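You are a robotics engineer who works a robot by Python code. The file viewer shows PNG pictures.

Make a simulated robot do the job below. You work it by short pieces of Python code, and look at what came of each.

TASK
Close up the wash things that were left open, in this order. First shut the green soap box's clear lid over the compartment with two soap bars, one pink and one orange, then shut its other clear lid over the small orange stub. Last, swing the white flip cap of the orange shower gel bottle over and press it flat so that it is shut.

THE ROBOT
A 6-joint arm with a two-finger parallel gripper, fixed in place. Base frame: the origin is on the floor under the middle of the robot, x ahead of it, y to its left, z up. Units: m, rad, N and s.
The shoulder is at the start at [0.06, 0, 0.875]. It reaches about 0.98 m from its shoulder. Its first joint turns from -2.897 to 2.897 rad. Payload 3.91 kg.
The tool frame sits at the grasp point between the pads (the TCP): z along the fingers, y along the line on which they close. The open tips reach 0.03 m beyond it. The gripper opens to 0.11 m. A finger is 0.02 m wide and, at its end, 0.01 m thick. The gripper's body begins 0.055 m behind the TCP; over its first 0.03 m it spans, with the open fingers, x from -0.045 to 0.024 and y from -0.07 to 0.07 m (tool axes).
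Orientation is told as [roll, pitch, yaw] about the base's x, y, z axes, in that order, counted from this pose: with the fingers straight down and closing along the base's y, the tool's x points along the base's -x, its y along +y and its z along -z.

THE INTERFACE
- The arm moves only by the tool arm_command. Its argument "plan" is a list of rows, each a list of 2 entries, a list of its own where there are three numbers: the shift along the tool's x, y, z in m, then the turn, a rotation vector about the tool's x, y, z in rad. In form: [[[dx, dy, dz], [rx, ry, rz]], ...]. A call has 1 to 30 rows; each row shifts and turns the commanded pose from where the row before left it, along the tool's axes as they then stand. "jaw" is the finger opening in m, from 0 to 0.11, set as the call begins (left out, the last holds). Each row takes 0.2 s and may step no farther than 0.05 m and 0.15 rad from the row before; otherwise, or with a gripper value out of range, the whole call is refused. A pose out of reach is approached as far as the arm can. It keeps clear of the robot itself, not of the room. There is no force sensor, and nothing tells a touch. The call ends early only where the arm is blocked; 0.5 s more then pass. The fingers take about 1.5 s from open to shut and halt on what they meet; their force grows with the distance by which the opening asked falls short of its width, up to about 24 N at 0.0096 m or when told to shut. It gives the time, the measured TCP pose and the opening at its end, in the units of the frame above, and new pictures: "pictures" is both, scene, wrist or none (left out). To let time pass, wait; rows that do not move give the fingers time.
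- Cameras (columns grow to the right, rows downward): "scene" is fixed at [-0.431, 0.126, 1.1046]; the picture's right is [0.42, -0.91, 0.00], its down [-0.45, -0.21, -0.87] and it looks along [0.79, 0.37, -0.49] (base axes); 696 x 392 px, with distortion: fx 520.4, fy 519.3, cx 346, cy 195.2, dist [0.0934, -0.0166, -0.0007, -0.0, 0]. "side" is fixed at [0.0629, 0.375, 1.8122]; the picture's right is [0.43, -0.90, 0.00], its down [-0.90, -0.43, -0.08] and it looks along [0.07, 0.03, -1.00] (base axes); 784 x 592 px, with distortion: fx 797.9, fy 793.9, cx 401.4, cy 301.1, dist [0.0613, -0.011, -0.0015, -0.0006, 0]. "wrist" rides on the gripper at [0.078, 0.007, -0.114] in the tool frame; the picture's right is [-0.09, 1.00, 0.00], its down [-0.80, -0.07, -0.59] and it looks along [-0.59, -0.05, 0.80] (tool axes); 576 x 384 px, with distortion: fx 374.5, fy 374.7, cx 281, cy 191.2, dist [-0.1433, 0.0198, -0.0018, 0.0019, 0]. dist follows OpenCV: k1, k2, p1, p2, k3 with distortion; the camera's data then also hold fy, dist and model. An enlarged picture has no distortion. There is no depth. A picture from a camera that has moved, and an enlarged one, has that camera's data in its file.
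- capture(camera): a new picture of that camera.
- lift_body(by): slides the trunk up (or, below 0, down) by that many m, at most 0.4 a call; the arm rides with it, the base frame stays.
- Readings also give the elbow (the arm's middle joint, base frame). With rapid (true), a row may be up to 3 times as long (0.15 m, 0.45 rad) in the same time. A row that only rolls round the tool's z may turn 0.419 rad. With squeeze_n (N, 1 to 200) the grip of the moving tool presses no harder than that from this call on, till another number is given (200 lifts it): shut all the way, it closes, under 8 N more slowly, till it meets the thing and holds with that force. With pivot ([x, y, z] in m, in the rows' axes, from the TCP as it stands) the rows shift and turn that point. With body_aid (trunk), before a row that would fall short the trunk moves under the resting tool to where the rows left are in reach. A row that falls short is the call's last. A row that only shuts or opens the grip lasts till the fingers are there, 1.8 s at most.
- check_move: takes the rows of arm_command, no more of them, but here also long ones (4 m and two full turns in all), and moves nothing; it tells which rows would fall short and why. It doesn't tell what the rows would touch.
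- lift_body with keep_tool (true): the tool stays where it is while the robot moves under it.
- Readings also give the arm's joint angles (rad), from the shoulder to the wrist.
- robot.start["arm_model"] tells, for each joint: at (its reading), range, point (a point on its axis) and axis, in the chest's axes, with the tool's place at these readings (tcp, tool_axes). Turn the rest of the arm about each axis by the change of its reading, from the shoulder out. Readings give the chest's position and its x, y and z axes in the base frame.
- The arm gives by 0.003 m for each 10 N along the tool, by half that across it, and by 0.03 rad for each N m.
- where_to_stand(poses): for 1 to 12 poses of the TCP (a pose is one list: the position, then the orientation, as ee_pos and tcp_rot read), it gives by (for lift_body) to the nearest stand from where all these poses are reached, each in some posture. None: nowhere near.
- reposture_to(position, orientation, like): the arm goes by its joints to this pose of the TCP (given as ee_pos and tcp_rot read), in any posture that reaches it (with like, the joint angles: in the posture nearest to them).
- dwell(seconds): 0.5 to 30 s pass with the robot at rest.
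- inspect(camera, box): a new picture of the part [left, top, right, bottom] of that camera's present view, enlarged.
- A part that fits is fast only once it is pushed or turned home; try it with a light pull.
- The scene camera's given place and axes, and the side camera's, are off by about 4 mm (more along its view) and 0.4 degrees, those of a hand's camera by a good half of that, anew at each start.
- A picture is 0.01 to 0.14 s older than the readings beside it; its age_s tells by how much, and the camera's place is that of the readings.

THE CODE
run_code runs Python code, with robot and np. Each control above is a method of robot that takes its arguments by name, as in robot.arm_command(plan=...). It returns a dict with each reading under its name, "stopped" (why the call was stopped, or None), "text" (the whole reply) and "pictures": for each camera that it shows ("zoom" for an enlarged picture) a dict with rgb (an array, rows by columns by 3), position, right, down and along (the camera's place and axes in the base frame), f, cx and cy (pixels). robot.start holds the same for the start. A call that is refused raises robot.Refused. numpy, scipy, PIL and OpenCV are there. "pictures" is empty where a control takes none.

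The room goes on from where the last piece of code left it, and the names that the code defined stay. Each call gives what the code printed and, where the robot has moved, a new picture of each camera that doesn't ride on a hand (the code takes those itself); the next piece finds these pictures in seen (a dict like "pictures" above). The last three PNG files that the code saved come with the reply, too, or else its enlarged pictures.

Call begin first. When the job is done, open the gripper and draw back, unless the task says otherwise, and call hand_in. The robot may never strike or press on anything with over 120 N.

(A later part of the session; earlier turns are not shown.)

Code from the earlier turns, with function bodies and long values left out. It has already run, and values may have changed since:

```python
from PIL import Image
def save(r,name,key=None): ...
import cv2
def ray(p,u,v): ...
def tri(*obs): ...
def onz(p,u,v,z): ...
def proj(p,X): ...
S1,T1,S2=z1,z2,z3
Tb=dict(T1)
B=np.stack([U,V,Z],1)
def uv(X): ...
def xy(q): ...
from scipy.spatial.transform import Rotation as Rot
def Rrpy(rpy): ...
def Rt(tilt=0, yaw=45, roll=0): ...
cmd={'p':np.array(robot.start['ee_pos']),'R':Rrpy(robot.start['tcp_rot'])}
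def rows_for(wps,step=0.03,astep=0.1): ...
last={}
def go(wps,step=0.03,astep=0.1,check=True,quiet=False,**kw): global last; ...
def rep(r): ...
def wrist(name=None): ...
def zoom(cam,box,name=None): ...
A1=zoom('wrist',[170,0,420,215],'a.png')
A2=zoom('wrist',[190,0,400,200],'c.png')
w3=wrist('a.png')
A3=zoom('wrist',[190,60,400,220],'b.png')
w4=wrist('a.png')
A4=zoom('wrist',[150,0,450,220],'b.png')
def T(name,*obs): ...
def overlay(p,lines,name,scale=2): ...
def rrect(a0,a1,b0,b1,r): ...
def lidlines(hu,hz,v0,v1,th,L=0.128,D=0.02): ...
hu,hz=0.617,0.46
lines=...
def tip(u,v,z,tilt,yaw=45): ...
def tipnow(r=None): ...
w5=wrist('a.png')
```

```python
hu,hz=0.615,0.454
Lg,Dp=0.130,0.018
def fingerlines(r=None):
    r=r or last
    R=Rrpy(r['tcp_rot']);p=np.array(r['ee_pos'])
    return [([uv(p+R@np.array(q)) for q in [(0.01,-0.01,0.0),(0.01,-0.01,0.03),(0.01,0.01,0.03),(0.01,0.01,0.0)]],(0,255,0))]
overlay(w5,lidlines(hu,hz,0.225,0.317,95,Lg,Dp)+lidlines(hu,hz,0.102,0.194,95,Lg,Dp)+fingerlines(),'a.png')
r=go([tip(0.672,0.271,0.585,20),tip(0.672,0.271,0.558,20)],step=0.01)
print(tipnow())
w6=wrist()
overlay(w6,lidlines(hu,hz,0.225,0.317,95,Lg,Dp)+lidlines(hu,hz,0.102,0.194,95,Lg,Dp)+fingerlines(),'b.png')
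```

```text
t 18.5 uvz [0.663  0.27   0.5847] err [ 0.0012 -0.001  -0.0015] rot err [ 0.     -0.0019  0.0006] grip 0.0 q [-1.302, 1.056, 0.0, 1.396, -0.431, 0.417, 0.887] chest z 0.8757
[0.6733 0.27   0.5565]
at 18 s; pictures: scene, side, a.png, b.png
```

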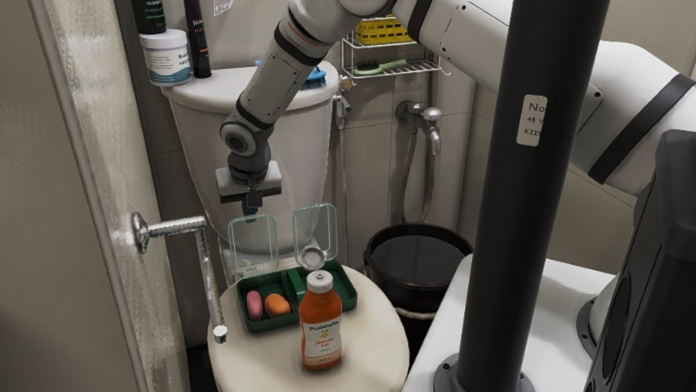

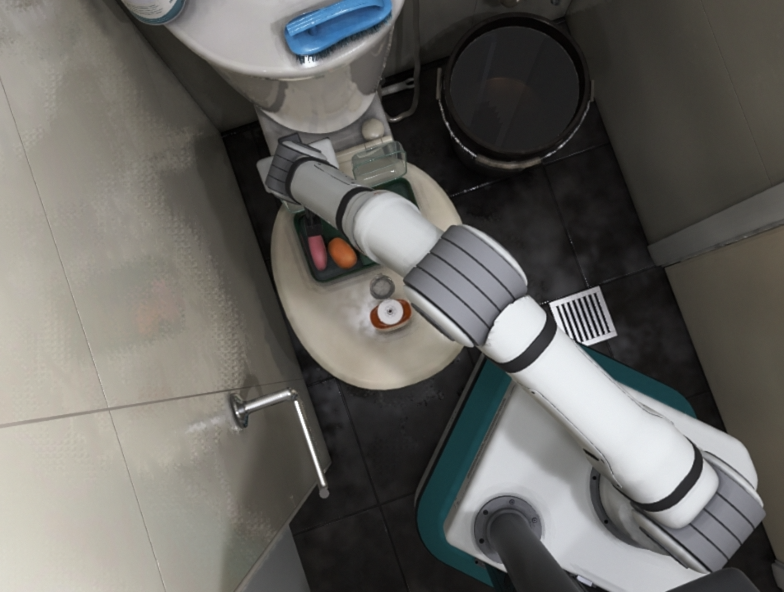

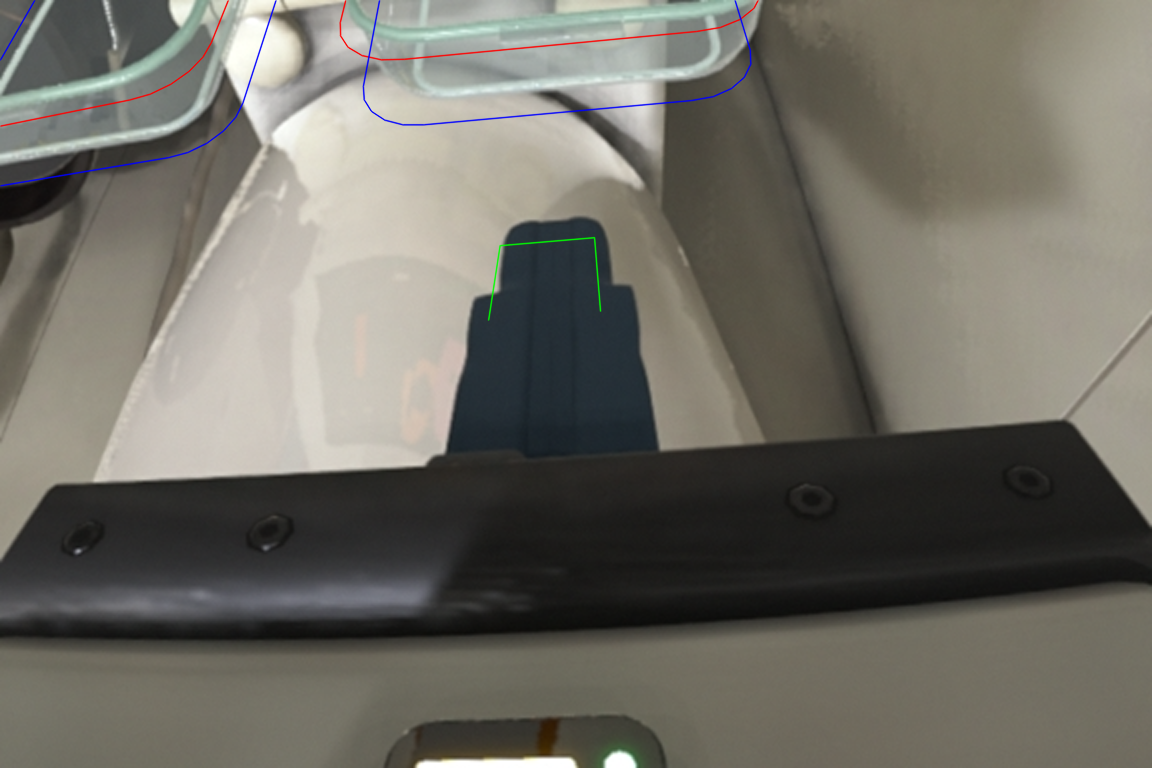

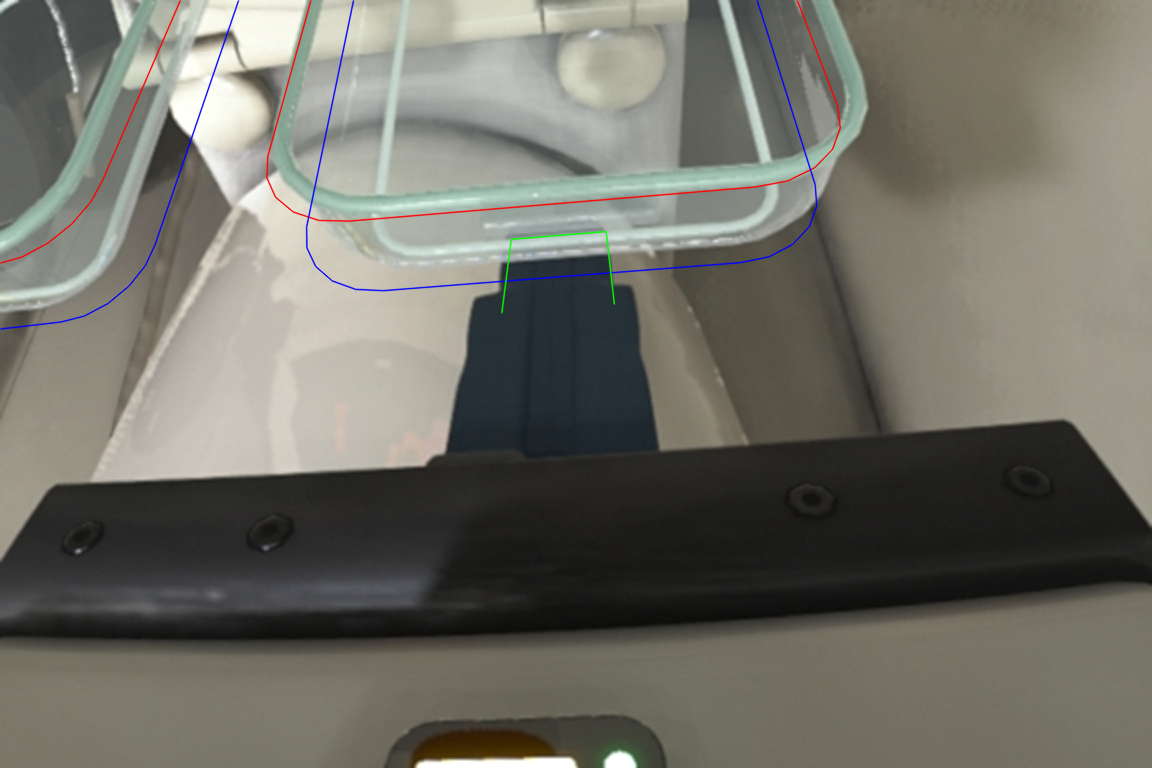

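```python
def arc_tip(th,tilt,s,hu,hz,Lg,Dp,gap=0.0):
    # tip centre so that the finger (2 cm wide) just touches the lid's outer face
    t=np.radians(th);e=np.array([-np.cos(t),np.sin(t)]);n=np.array([np.sin(t),np.cos(t)])
    a=np.radians(tilt);zt=np.array([np.sin(a),-np.cos(a)]);xt=np.array([-np.cos(a),-np.sin(a)])
    pts=np.array([x*xt-l*zt for x in(-0.01,0.01) for l in np.linspace(0,0.08,161)])
    best=None
    for d in np.arange(0.08,0,-0.0002):
        F=s*e+d*n;P=pts+F
        m=(P@e<Lg)&(P@n<Dp)
        if m.any(): break
    F=s*e+(d+gap)*n
    return hu+F[0],hz+F[1]
def tiltf(th): return float(np.interp(th,[0,20,90],[-5,0,20]))
for th in range(95,-1,-10):
    print(th,tiltf(th),np.round(arc_tip(th,tiltf(th),0.105,hu,hz,Lg,Dp),4))
def lidwps(v,ths,s=0.105):
    W=[]
    for th in ths:
        u,z=arc_tip(th,tiltf(th),s,hu,hz,Lg-0.003,Dp);W.append(tip(u,v,z,tiltf(th)))
    return W
r=go(lidwps(0.271,np.arange(96,54,-3)),step=0.008)
last=robot.dwell(seconds=0.5);rep(last)
w7=wrist('a.png');zoom('scene',[200,170,380,370],'b.png');
```

```text
95 20.0 [0.6644 0.5551]
85 18.57142857142857 [0.6399 0.5616]
75 15.714285714285714 [0.6151 0.5627]
65 12.857142857142856 [0.5956 0.5608]
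55 10.0 [0.5769 0.5555]
45 7.142857142857142 [0.559  0.5465]
35 4.285714285714286 [0.5429 0.534 ]
25 1.4285714285714284 [0.5293 0.5187]
15 -1.25 [0.5188 0.5007]
5 -3.75 [0.512  0.4813]
t 21.8 uvz [0.5728 0.2703 0.5862] err [-0.0024 -0.0007 -0.0002] rot err [-0.002  -0.0005 -0.0008] grip 0.0 q [-1.349, 0.955, 0.0, 1.602, -0.234, 0.438, 0.768] chest z 0.8756
t 22.3 uvz [0.573 0.27  0.586] err [-0.0022 -0.001  -0.0004] rot err [-0.002  -0.0005 -0.0008] grip 0.0 q [-1.349, 0.956, 0.0, 1.602, -0.232, 0.438, 0.766] chest z 0.8756
at 22 s; pictures: scene, side, a.png, b.png
```

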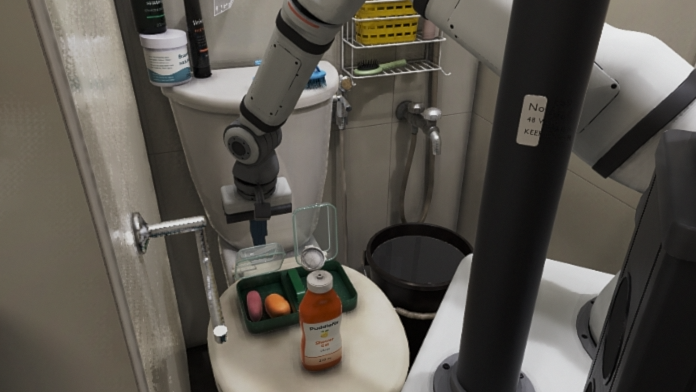

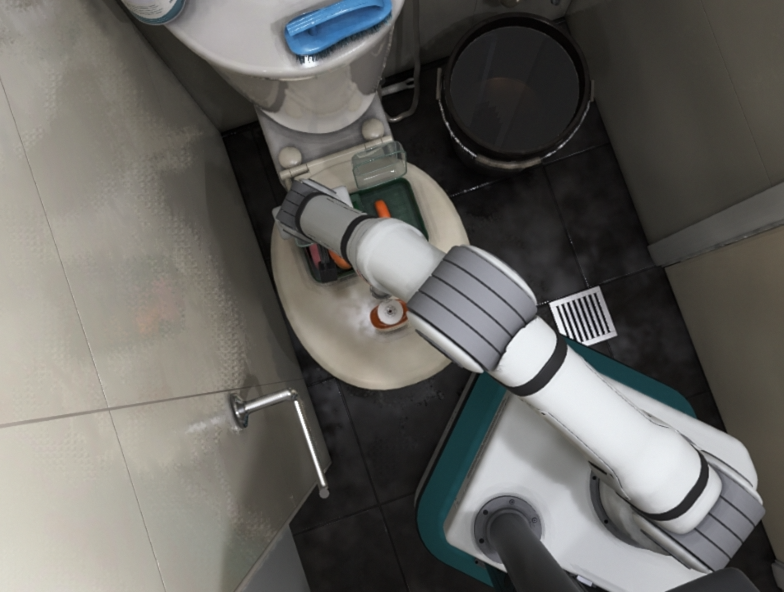

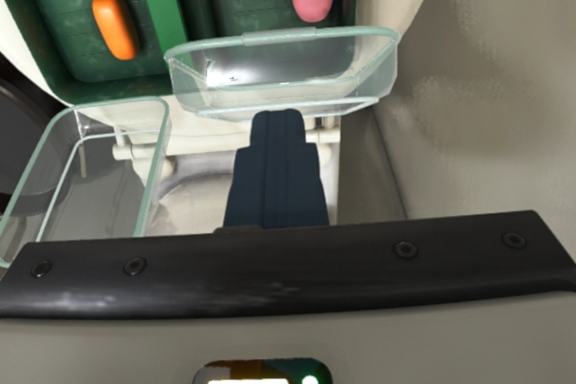

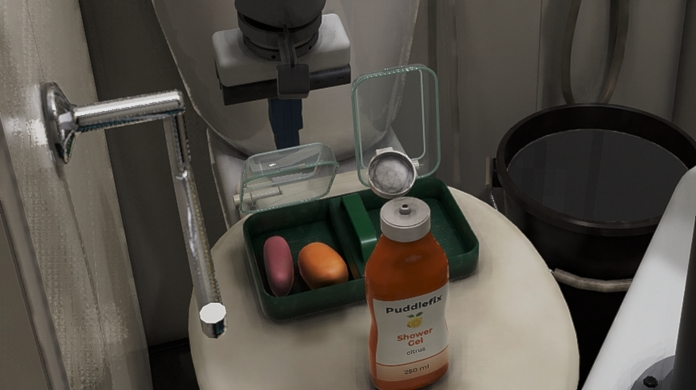

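```python
r=go(lidwps(0.271,np.arange(54,8,-3)),step=0.008)
last=robot.dwell(seconds=0.5);rep(last);print(tipnow())
w7=wrist('a.png');zoom('scene',[220,230,380,350],'b.png');
```

```text
t 25.8 uvz [0.5158 0.2707 0.5178] err [ 0.0001 -0.0003 -0.0014] rot err [-0.001  -0.002   0.0016] grip 0.0 q [-1.36, 1.073, 0.0, 1.583, 0.051, 0.525, 0.529] chest z 0.8757
t 26.3 uvz [0.5158 0.2704 0.5178] err [ 0.0001 -0.0006 -0.0014] rot err [-0.001  -0.002   0.0016] grip 0.0 q [-1.36, 1.073, 0.0, 1.585, 0.051, 0.525, 0.527] chest z 0.8756
[0.5144 0.2704 0.4878]
at 26 s; pictures: scene, side, a.png, b.png
```

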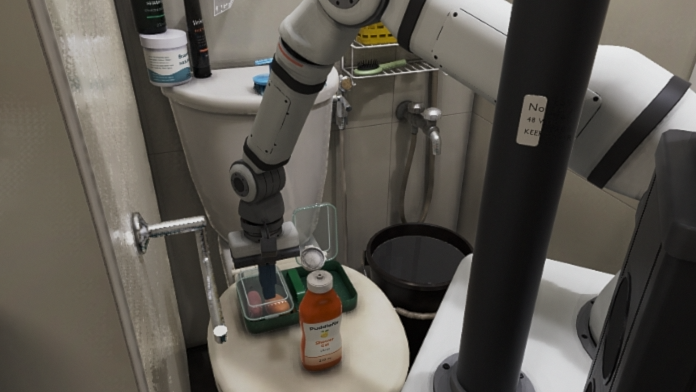

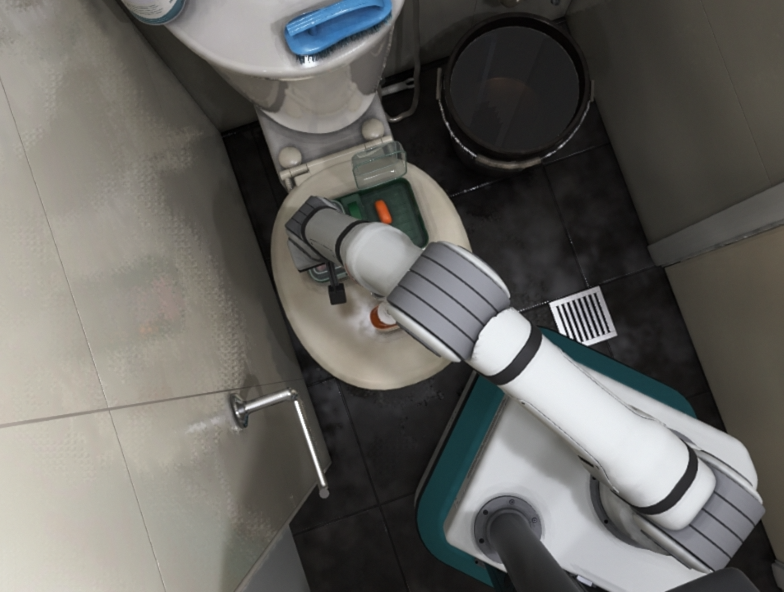

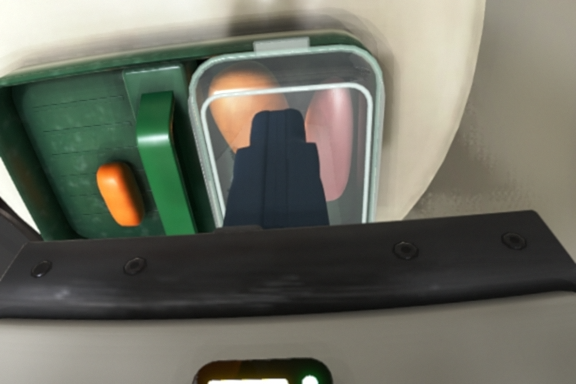

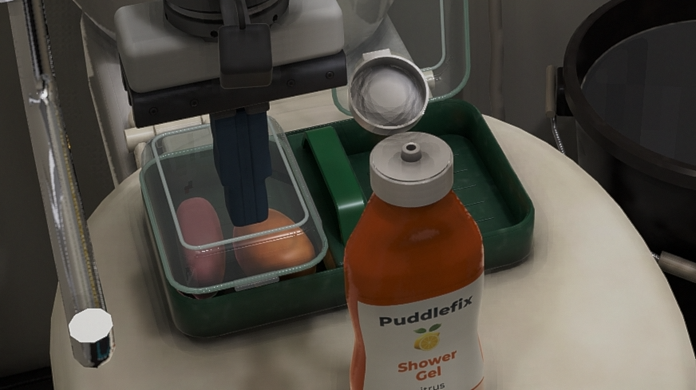

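```python
def press(u,v,zs,tilt,lim=0.004,yaw=45):
    global last
    for z in zs:
        r=go([tip(u,v,z,tilt,yaw)],step=0.004,quiet=True,check=False)
        last=robot.dwell(seconds=0.5)
        t=tipnow();print('cmd',round(z,4),'tip',t,'dz',round(t[2]-z,4),'rot',uv(Rot.from_matrix(Rrpy(last['tcp_rot'])@cmd['R'].T).as_rotvec()))
        if t[2]-z>lim or r['stopped']: break
press(0.510,0.272,[0.482,0.478,0.475,0.473,0.471,0.469,0.467,0.465],-2,lim=0.002)
w8=wrist('a.png');zoom('scene',[230,260,330,340],'b.png');
```

```text
cmd 0.482 tip [0.511  0.2711 0.4848] dz 0.0028 rot [-0.004  -0.0049  0.0017]
at 28 s; pictures: scene, side, a.png, b.png
```

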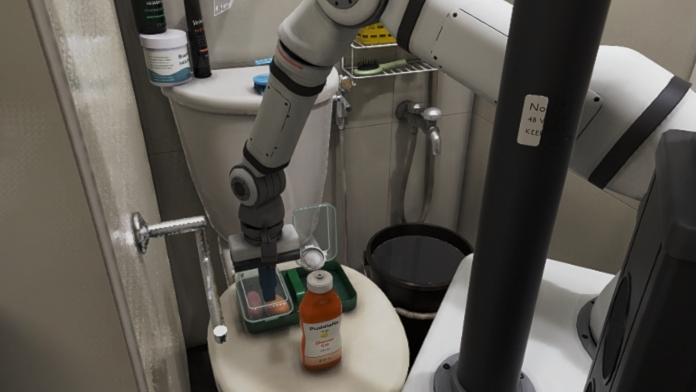

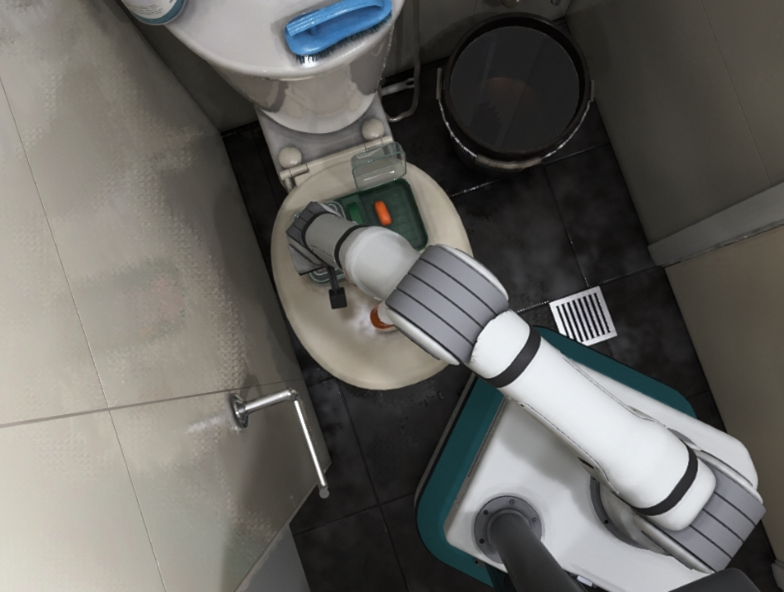

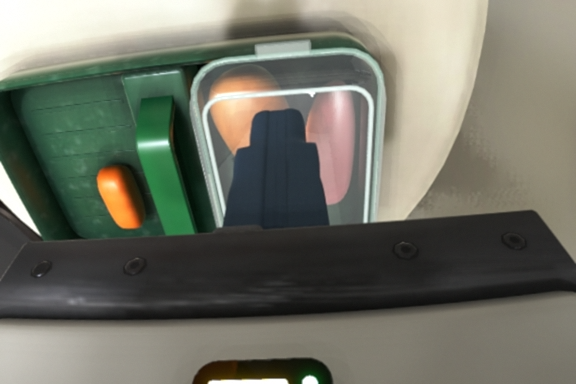

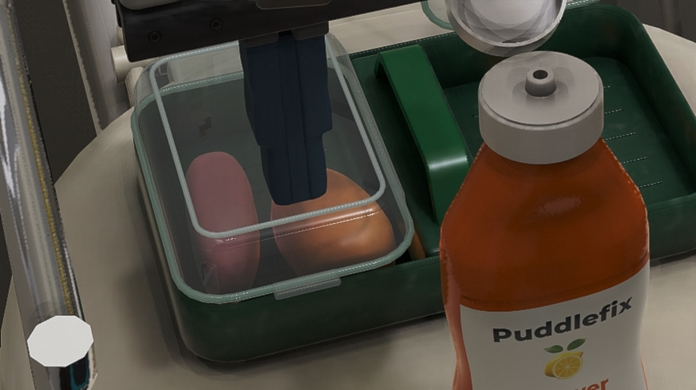

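```python
press(0.510,0.272,[0.480,0.478,0.476,0.474,0.472,0.470],-2,lim=0.0045)
w8=wrist('a.png');zoom('scene',[230,260,330,340],'b.png');
```

```text
cmd 0.48 tip [0.5111 0.2712 0.4847] dz 0.0047 rot [-0.005  -0.0079  0.0008]
at 29 s; pictures: scene, side, a.png, b.png
```

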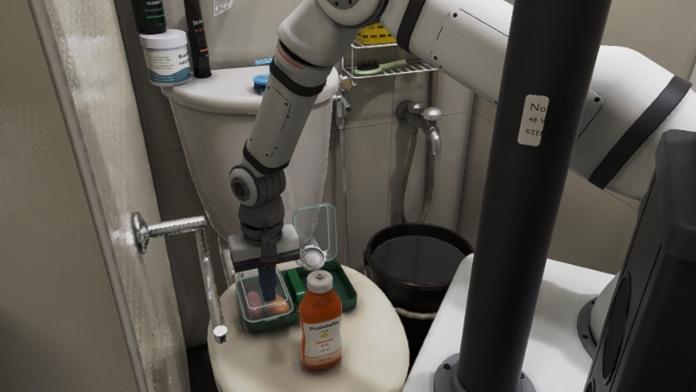

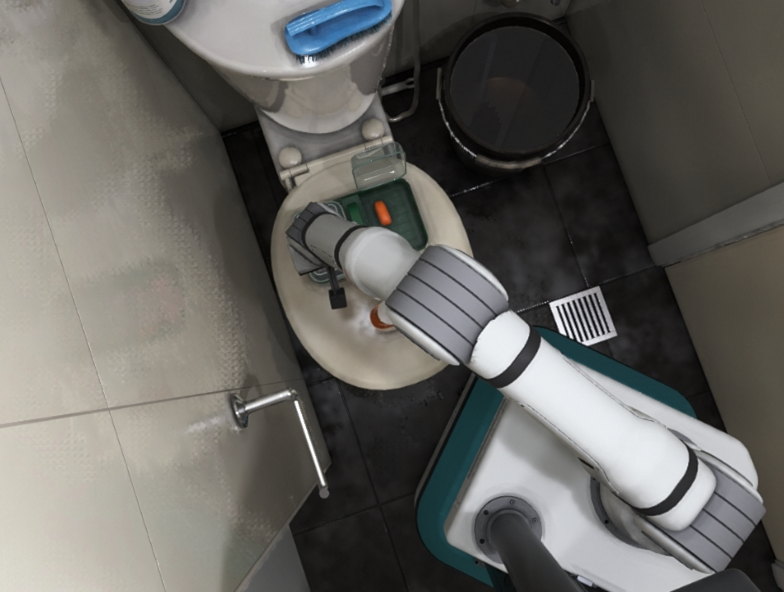

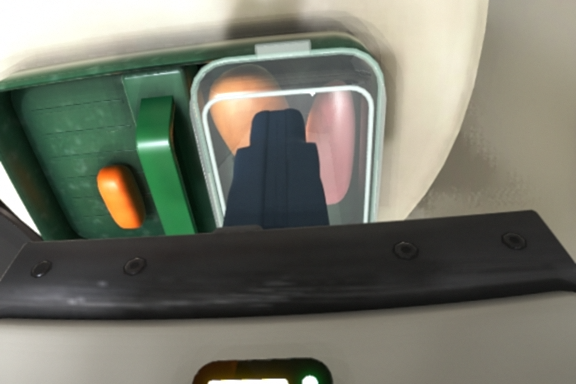

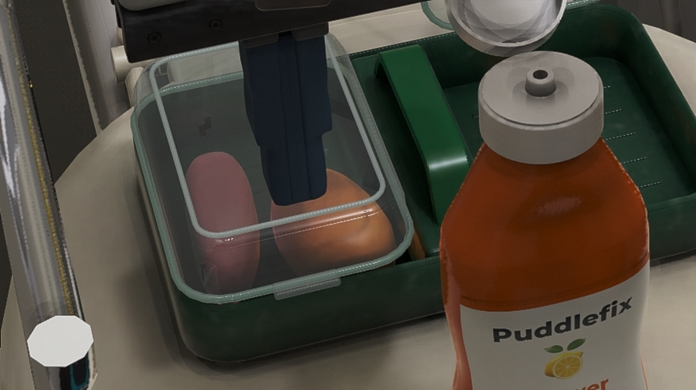

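```python
r=go([tip(0.511,0.272,0.51,-2)],step=0.006)
w9=wrist('a.png');zoom('scene',[230,265,320,340],'b.png');
```

```text
t 30.1 uvz [0.511  0.2717 0.537 ] err [-0.0011 -0.0003 -0.003 ] rot err [-0.005   0.0011  0.0018] grip 0.0 q [-1.368, 1.026, 0.0, 1.62, 0.033, 0.527, 0.553] chest z 0.8751
at 30 s; pictures: scene, side, a.png, b.png
```

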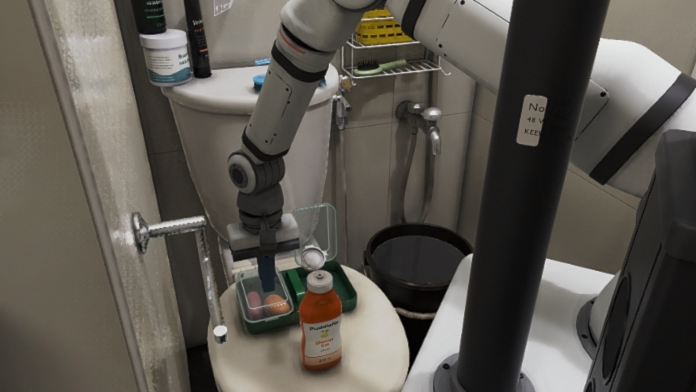

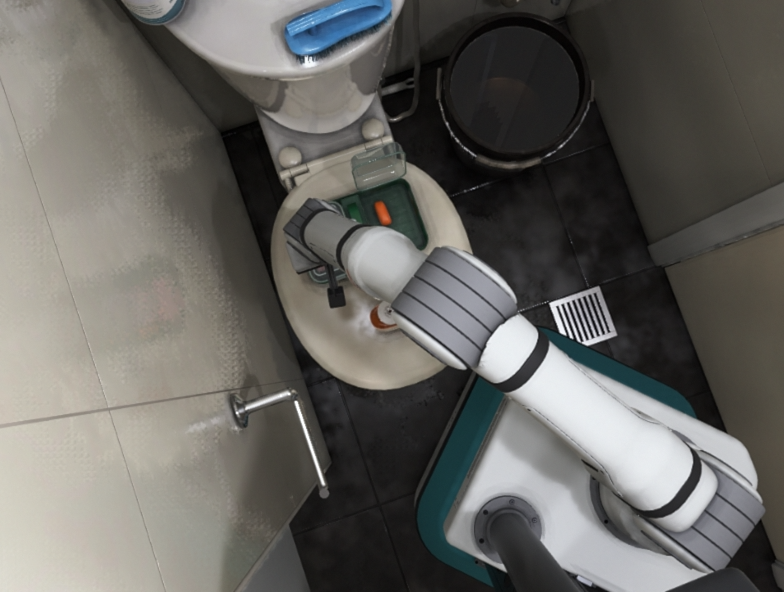

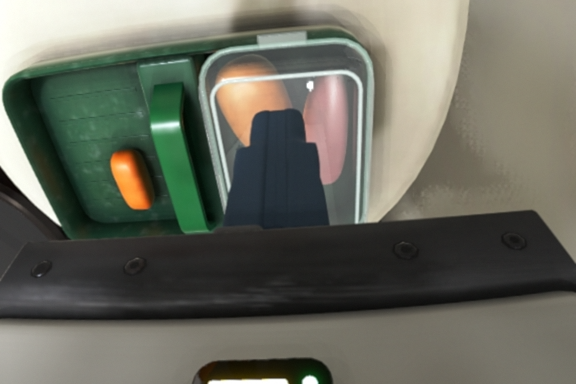

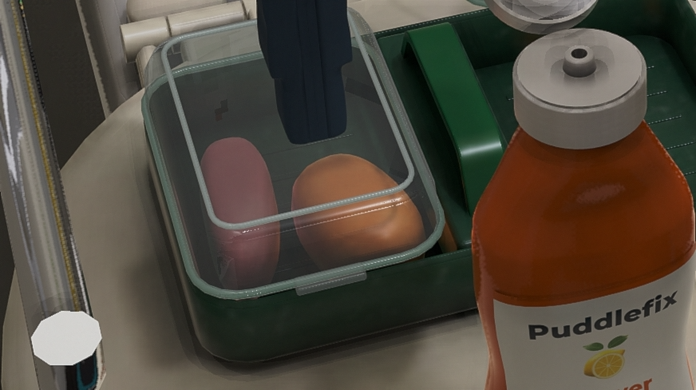

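```python
r=go([tip(0.53,0.272,0.67,0),tip(0.53,0.15,0.68,0,60),(xy([0.48,0.07,0.68]),Rt(20,115))])
r=go([(xy([0.46,0.06,0.60]),Rt(35,120)),(xy([0.46,0.06,0.53]),Rt(48,120))],jaw=0.11)
robot.dwell(seconds=0.5)
w10=wrist('a.png');A5=zoom('wrist',[150,60,350,200],'b.png');
```

```text
t 34.8 uvz [0.4813 0.0688 0.6778] err [ 0.0013 -0.0012 -0.0022] rot err [ 0.0006  0.0018 -0.0004] grip 0.0 q [-0.897, 0.543, 0.0, 2.201, 0.937, 0.391, -1.984] chest z 0.8752
CHECK would fall short: row 4, 5, 6 (row 4: joint 6 at its end (1 is at the shoulder); short by 0.01 m and 0.035 rad; another posture of the arm reaches the last pose; with body_aid the robot looks for a place from which the rows are in reach)
at 35 s; pictures: scene, side, a.png, b.png
```

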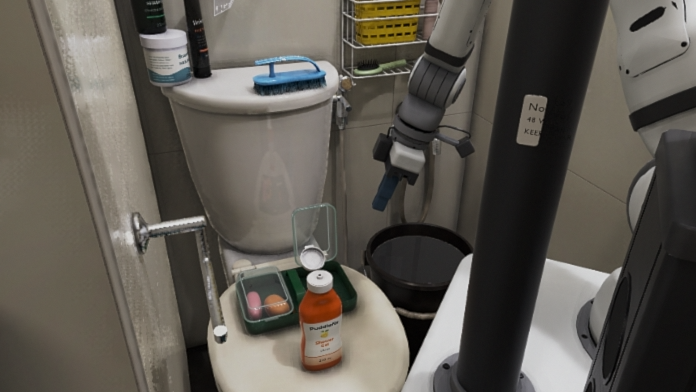

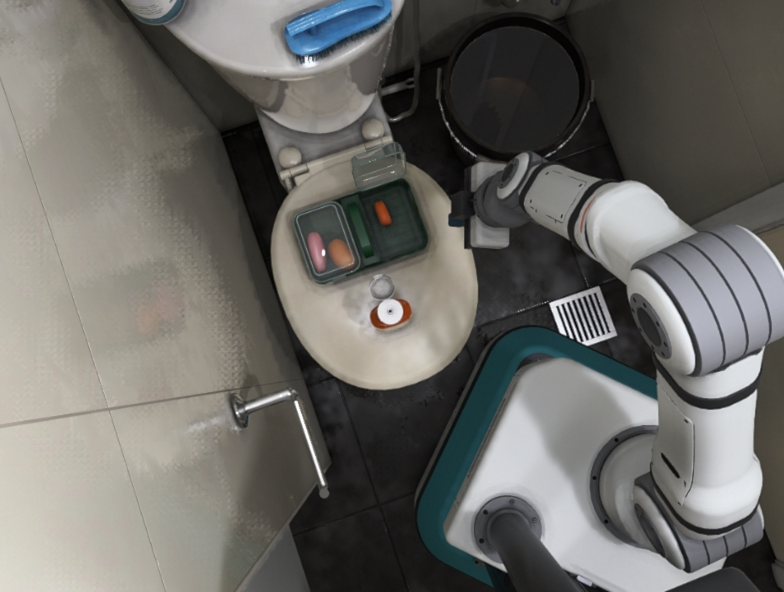

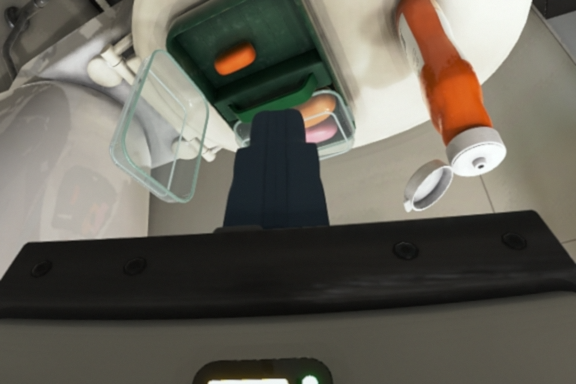

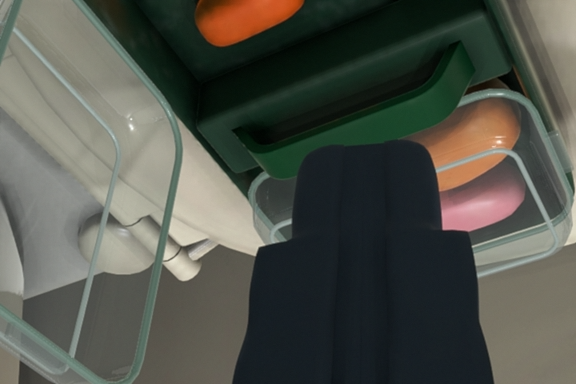

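```python
am=robot.start['arm_model']
from scipy.optimize import least_squares
def fk(q,chest=np.array([0.0003,-0.0005,0.8756]),allp=False):
    R=np.eye(3);t=np.zeros(3);P=[]
    for i in range(7):
        a=np.array(am['axis'][i]);p=np.array(am['point'][i])
        P.append(R@p+t+chest)
        if np.linalg.norm(a)<.5: continue
        Ri=Rot.from_rotvec(a/np.linalg.norm(a)*(q[i]-am['at'][i])).as_matrix()
        t=R@(p-Ri@p)+t;R=R@Ri
    out=(R@np.array(am['tcp'])+t+chest,R@np.array(am['tool_axes']).T)
    return out+(np.array(P),) if allp else out
def ik(p,R,q0):
    idx=[0,1,3,4,5,6];q0=np.array(q0,float)
    def f(x):
        q=q0.copy();q[idx]=x;a,b=fk(q);return np.r_[a-p,0.3*Rot.from_matrix(b@R.T).as_rotvec()]
    s=least_squares(f,q0[idx]);q=q0.copy();q[idx]=s.x;return q
def qpath(wps):
    q=last['joint angles'];out=[]
    for p,R in rows_for(wps)[1]:
        q=ik(p,R,q);out.append(q)
    return np.array(out)
for yaw,u in ((120,0.46),(105,0.44),(95,0.44),(85,0.46)):
    Q=qpath([(xy([u,0.06,0.66]),Rt(42,yaw)),(xy([u,0.06,0.53]),Rt(48,yaw))]);print(yaw,Q.min(0),Q.max(0),Q[-1])
```

```text
120 [-0.8513  0.5585  0.      2.1481  1.199   0.4423 -3.227 ] [-0.6692  1.0585  0.      2.2879  1.7732  0.849  -2.3033] [-0.6692  1.0585  0.      2.1481  1.7732  0.849  -3.227 ]
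105 [-0.8679  0.5429  0.      2.2575  1.2403  0.3982 -3.3923] [-0.6958  1.0653  0.      2.4436  2.1627  0.9484 -2.281 ] [-0.6958  1.0653  0.      2.3005  2.1627  0.9484 -3.3923]
95 [-0.877   0.5386  0.      2.2572  1.2309  0.3783 -3.4095] [-0.7399  1.0756  0.      2.4996  2.3837  1.0334 -2.2428] [-0.7399  1.0756  0.      2.3565  2.3837  1.0334 -3.4095]
85 [-0.883   0.5392  0.      2.2481  1.2084  0.366  -3.3462] [-0.8024  1.0751  0.      2.49    2.5797  1.0725 -2.1995] [-0.8024  1.0751  0.      2.3542  2.5797  1.0725 -3.3462]
at 35 s; pictures: none, as the robot has not moved
```

```python
def qpath2(wps,dz=0):
    q=last['joint angles'];out=[]
    for p,R in rows_for(wps)[1]:
        q=ik(p-np.array([0,0,dz]),R,q);out.append(q)
    return np.array(out)
for dz in (0,-0.15,-0.25):
  for yaw,u,v,t in ((135,0.48,0.07,42),(125,0.47,0.07,42),(125,0.47,0.07,35),(120,0.46,0.06,48)):
    Q=qpath2([(xy([u,v,0.66]),Rt(t-10,yaw)),(xy([u,v,0.54]),Rt(t,yaw))],dz);print(dz,yaw,t,Q[:,6].min().round(2),Q[:,3].max().round(2),Q[-1])
```

```text
0 135 42 -2.98 2.2 [-0.7302  1.0121  0.      2.0168  1.3924  0.7462 -2.9751]
0 125 42 -3.1 2.22 [-0.7308  0.9969  0.      2.1169  1.6596  0.7301 -3.0999]
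0 125 35 -3.04 2.21 [-0.7785  0.957   0.      2.1283  1.6578  0.6037 -3.0434]
0 120 48 -3.21 2.29 [-0.6692  1.0316  0.      2.1628  1.7627  0.8466 -3.2112]
-0.15 135 42 -2.63 2.14 [-0.7302  0.6411  0.      2.131   1.1451  0.8236 -2.6275]
-0.15 125 42 -2.69 2.24 [-0.7307  0.6019  0.      2.2356  1.354   0.7481 -2.689 ]
-0.15 125 35 -2.55 2.23 [-0.7784  0.5657  0.      2.23    1.25    0.6384 -2.5457]
-0.15 120 48 -2.84 2.31 [-0.6692  0.6182  0.      2.3018  1.5136  0.8279 -2.8415]
-0.25 135 42 -2.36 2.12 [-0.7301  0.4196  0.      2.1192  0.9761  0.9384 -2.3633]
-0.25 125 42 -2.35 2.22 [-0.7307  0.3618  0.      2.2232  1.116   0.8323 -2.3527]
-0.25 125 35 -2.19 2.21 [-0.7784  0.3332  0.      2.2061  0.9726  0.7537 -2.1864]
-0.25 120 48 -2.5 2.3 [-0.6692  0.3577  0.      2.3007  1.2855  0.873  -2.4978]
at 35 s; pictures: none, as the robot has not moved
```

```python
r=robot.lift_body(by=-0.15,keep_tool=True);print(r['text']);last=r;rep(r)
r=go([(xy([0.47,0.06,0.62]),Rt(35,125)),(xy([0.47,0.06,0.53]),Rt(45,125))],jaw=0.11)
robot.dwell(seconds=0.5)
w10=wrist('a.png');A5=zoom('wrist',[150,60,350,200],'b.png');
```

```text
clock: 38.2
ee_pos: [0.2919, 0.3885, 0.6782]
tcp_rot: [0.003, -0.348, 2.004]
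grip_width: 0.0
joint angles: [-0.897, 0.23, 0.0, 2.124, 0.499, 0.693, -1.48]
elbow: [0.1382, 0.0989, 1.1066]
trunk travel left (down, up): [-0.15, 0.46]
chest position: [-0.0007, 0.0003, 0.7242]
chest axes: [[1.0, 0.0, 0.0], [0.0, 1.0, 0.0], [0.0, 0.0, 1.0]]
t 38.2 uvz [0.4811 0.0683 0.6782] err [ 0.0011 -0.0017 -0.0018] rot err [-0.      0.003  -0.0021] grip 0.0 q [-0.897, 0.23, 0.0, 2.124, 0.499, 0.693, -1.48] chest z 0.7242
t 40.1 uvz [0.4701 0.058  0.5276] err [ 0.0001 -0.002  -0.0024] rot err [ 0.0031 -0.0034  0.0005] grip 0.1101 q [-0.682, 0.651, 0.0, 2.232, 1.388, 0.801, -2.782] chest z 0.7242
at 41 s; pictures: scene, side, a.png, b.png
```

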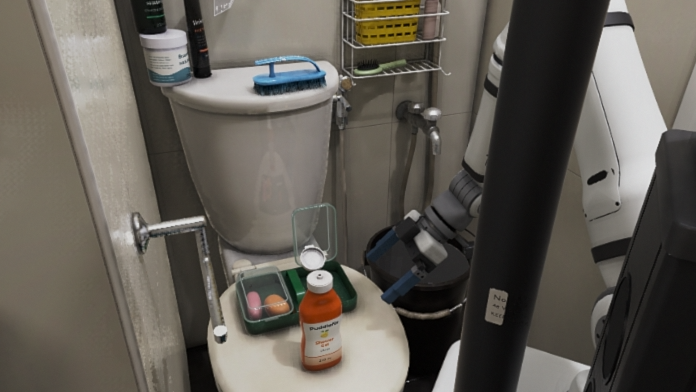

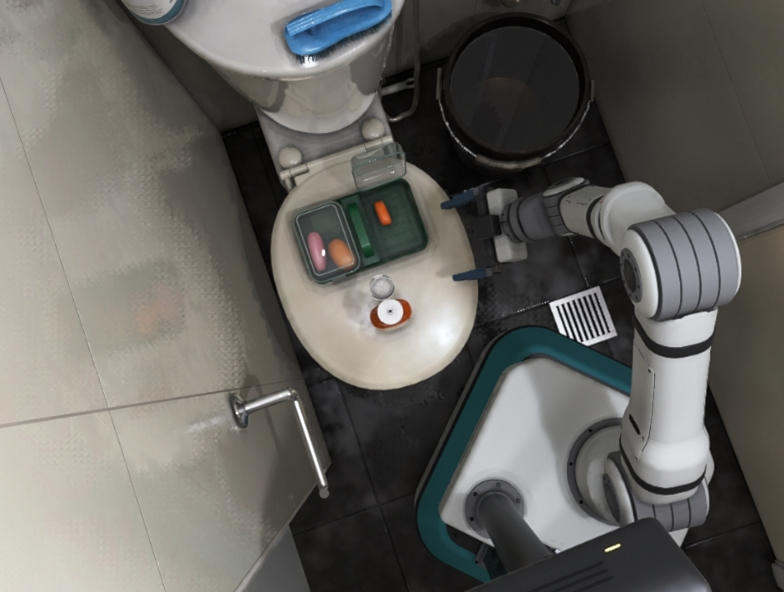

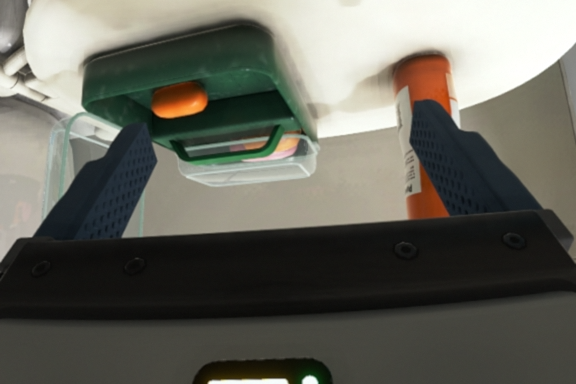

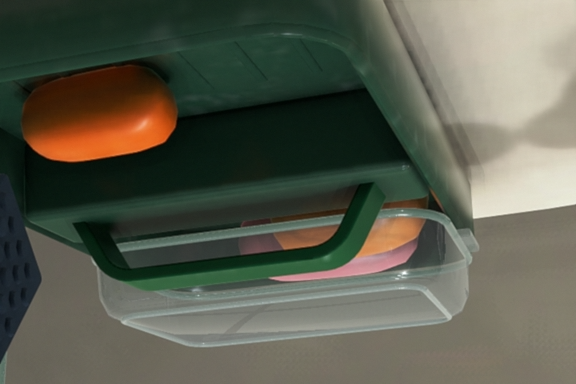

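```python
def onv(p,px,v):
    o,d=ray(p,*px);o=uv(o);d=uv(d);return o+d*(v-o[1])/d[1]
A6=zoom('wrist',[235,105,335,195])
Image.fromarray(A6['rgb'][::-1,::-1]).resize((1152,768),Image.BICUBIC).save('a.png')
Image.fromarray(A5['rgb']).resize((1152,768),Image.BICUBIC).save('b.png')
for px in [(125,247),(250,231),(400,212)]: print('rim',onv(A5,px,0.226))
for px in [(140,320),(435,288)]: print('top',onv(A5,px,0.232))
for px in [(30,207),(405,165)]: print('div',onv(A5,px,0.196))
for px in [(130,272),(320,252)]: print('handle',onv(A5,px,0.204))
```

```text
rim [0.5938 0.226  0.4612]
rim [0.5488 0.226  0.4613]
rim [0.4981 0.226  0.4614]
top [0.5919 0.232  0.4856]
top [0.4896 0.232  0.4859]
div [0.6107 0.196  0.4536]
div [0.4899 0.196  0.457 ]
handle [0.581  0.204  0.4763]
handle [0.5189 0.204  0.4773]
at 41 s; pictures: a.png, b.png
```

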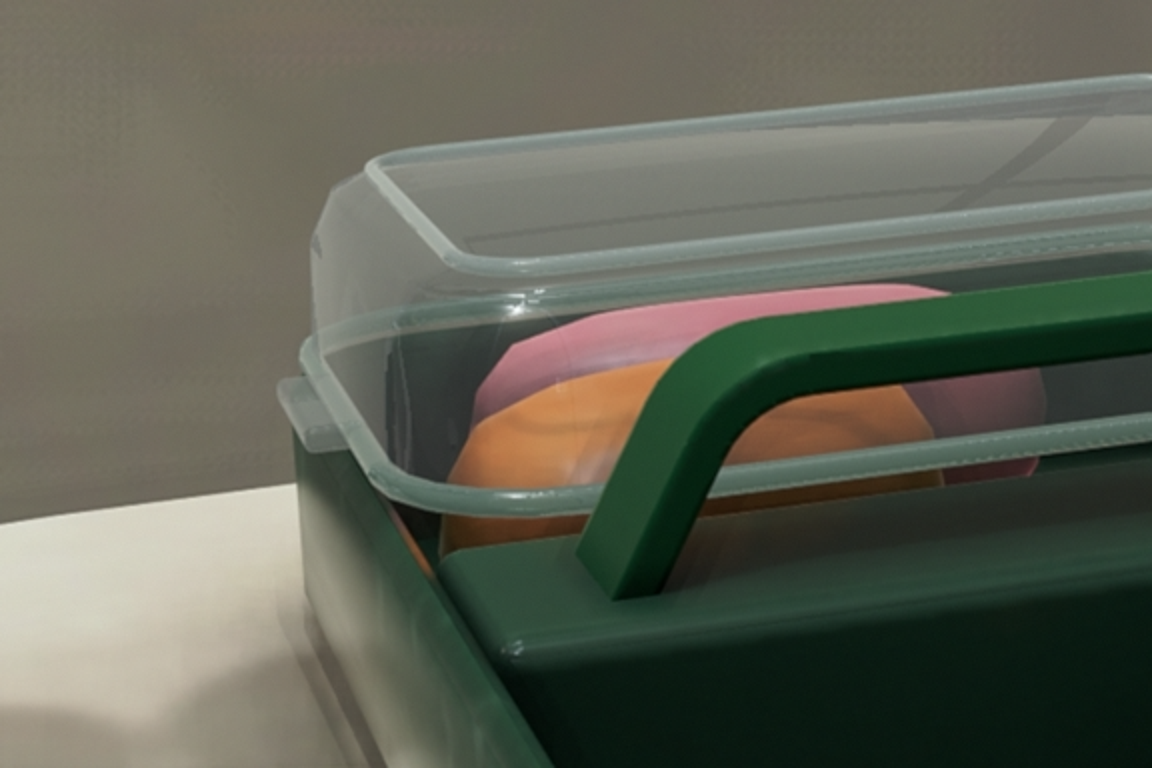

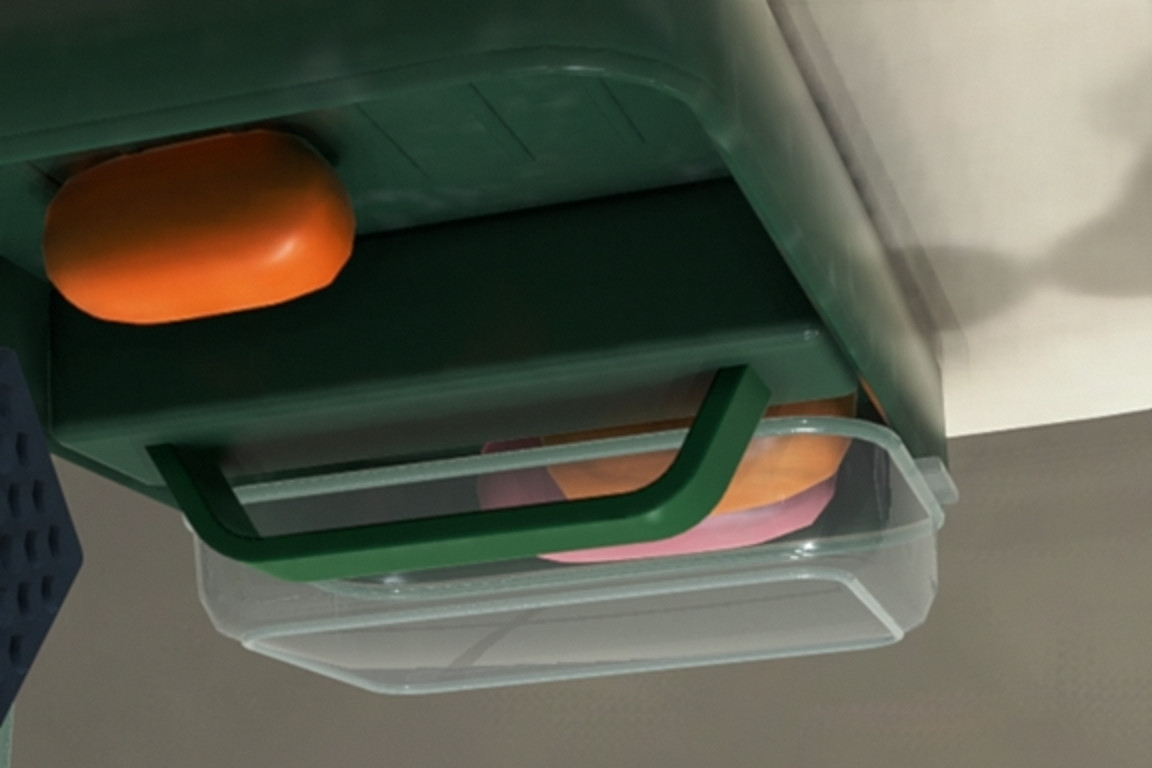

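```python
r=go([(xy([0.47,0.06,0.62]),Rt(35,125)),(xy([0.48,0.07,0.70]),Rt(15,100))],jaw=0.0)
r=robot.lift_body(by=0.15,keep_tool=True);last=r;rep(r)
r=go([(xy([0.53,0.12,0.71]),Rt(10,60)),tip(0.58,0.148,0.66,20)])
r=go([tip(0.665,0.148,0.615,20)],step=0.015)
last=robot.dwell(seconds=0.5);print(tipnow())
hu,hz,Lg,Dp=0.612,0.459,0.128,0.026
w5=wrist()
overlay(w5,lidlines(hu,hz,0.102,0.194,95,Lg,Dp)+fingerlines(),'a.png')
```

```text
t 42.9 uvz [0.4811 0.0675 0.6991] err [ 0.0011 -0.0025 -0.0009] rot err [ 0.001  -0.0042 -0.0021] grip 0.0 q [-0.949, 0.18, 0.0, 2.11, 0.295, 0.684, -1.007] chest z 0.7242
t 45.6 uvz [0.4801 0.0682 0.6977] err [ 0.0001 -0.0018 -0.0023] rot err [ 0.0021 -0.0026  0.0004] grip 0.0 q [-0.949, 0.478, 0.0, 2.217, 0.634, 0.318, -1.386] chest z 0.8737
t 48.5 uvz [0.5694 0.1473 0.6875] err [-0.0003 -0.0007 -0.0007] rot err [0.0038 0.0021 0.002 ] grip 0.0 q [-1.178, 0.635, 0.0, 1.953, -0.513, 0.26, 0.869] chest z 0.8736
t 50.3 uvz [0.6551 0.1459 0.6434] err [ 0.0003 -0.0021  0.0002] rot err [0.0019 0.0021 0.0023] grip 0.0 q [-1.117, 0.845, 0.0, 1.663, -0.346, 0.321, 0.642] chest z 0.8736
[0.6646 0.1455 0.6151]
at 51 s; pictures: scene, side, a.png
```

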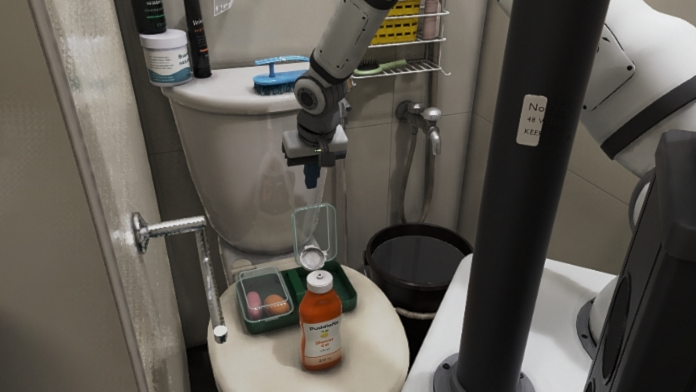

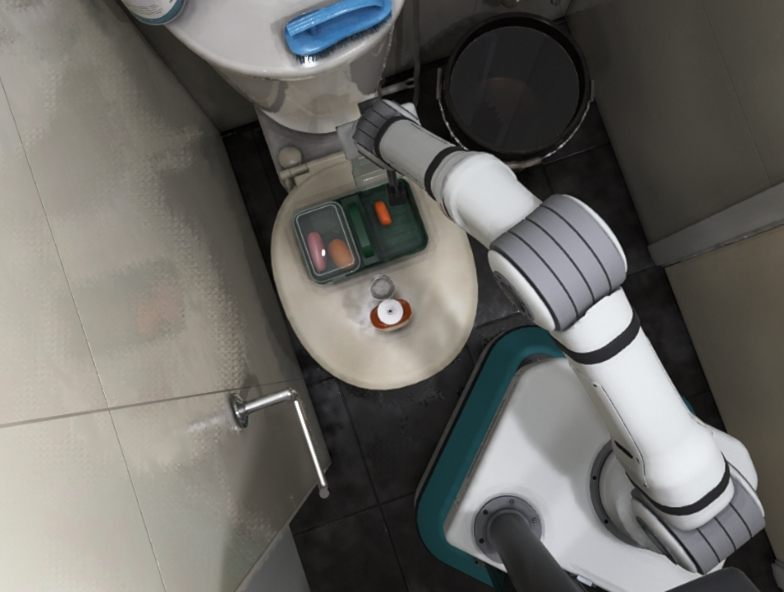

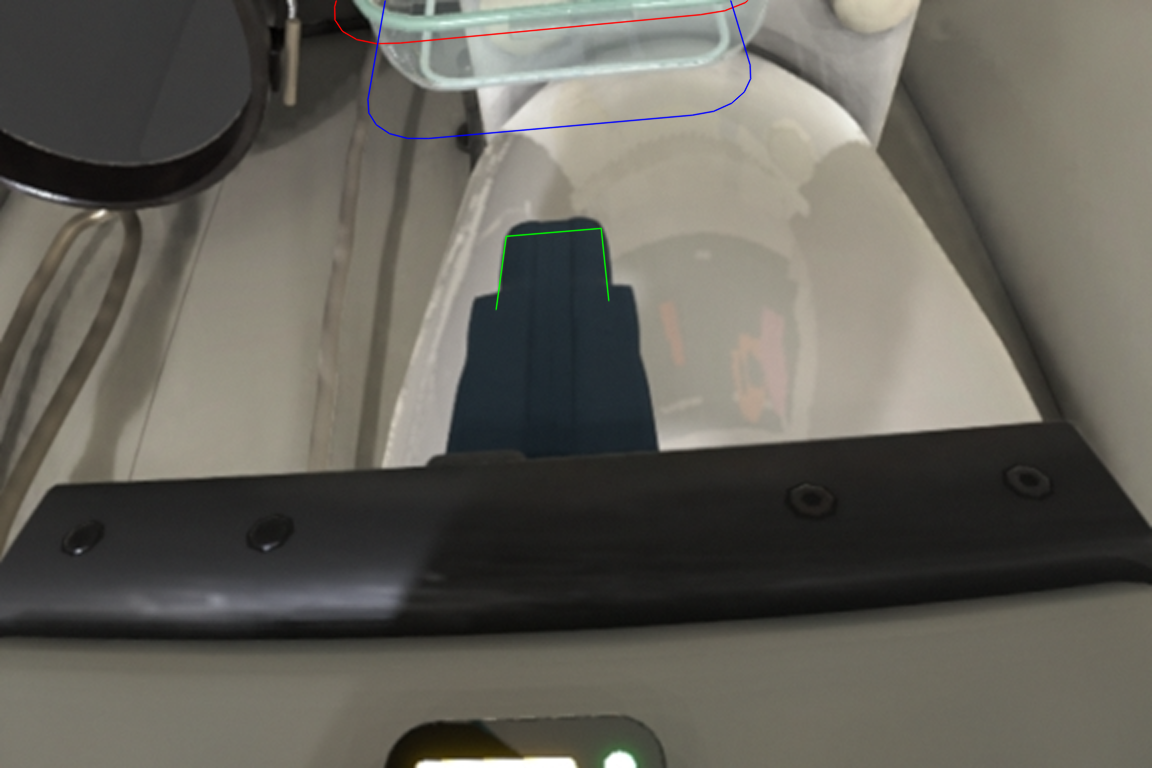

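```python
def tiltf(th): return float(np.interp(th,[0,20,90],[-6,-3,20]))
r=go([tip(0.674,0.149,0.585,20),tip(0.674,0.149,0.560,20)],step=0.01)
r=go(lidwps(0.149,np.arange(96,44,-3)),step=0.008)
zoom('scene',[220,190,380,370],'a.png');
r=go(lidwps(0.149,np.arange(42,5,-3)),step=0.008)
last=robot.dwell(seconds=0.5);rep(last);print(tipnow())
w7=wrist('b.png');zoom('scene',[260,210,380,330],'c.png');
```

```text
t 52.8 uvz [0.6636 0.147  0.5864] err [-0.0001 -0.002  -0.0018] rot err [0.0028 0.0031 0.0006] grip 0.0 q [-1.115, 0.97, 0.0, 1.6, -0.422, 0.262, 0.721] chest z 0.8736
t 56.8 uvz [0.5591 0.1497 0.5849] err [ 0.0003  0.0007 -0.002 ] rot err [-0.001  -0.003   0.0045] grip 0.0 q [-1.154, 0.876, 0.0, 1.796, -0.093, 0.384, 0.449] chest z 0.8736
t 59.8 uvz [0.5106 0.147  0.5238] err [-0.0024 -0.002  -0.0019] rot err [0.002  0.004  0.0064] grip 0.0 q [-1.155, 0.997, 0.0, 1.782, 0.08, 0.45, 0.291] chest z 0.8736
t 60.3 uvz [0.5106 0.1467 0.5235] err [-0.0024 -0.0023 -0.0022] rot err [0.004  0.002  0.0062] grip 0.0 q [-1.154, 0.997, 0.0, 1.782, 0.08, 0.449, 0.29] chest z 0.8736
[0.5079 0.1468 0.4936]
at 60 s; pictures: scene, side, a.png, b.png, c.png
```

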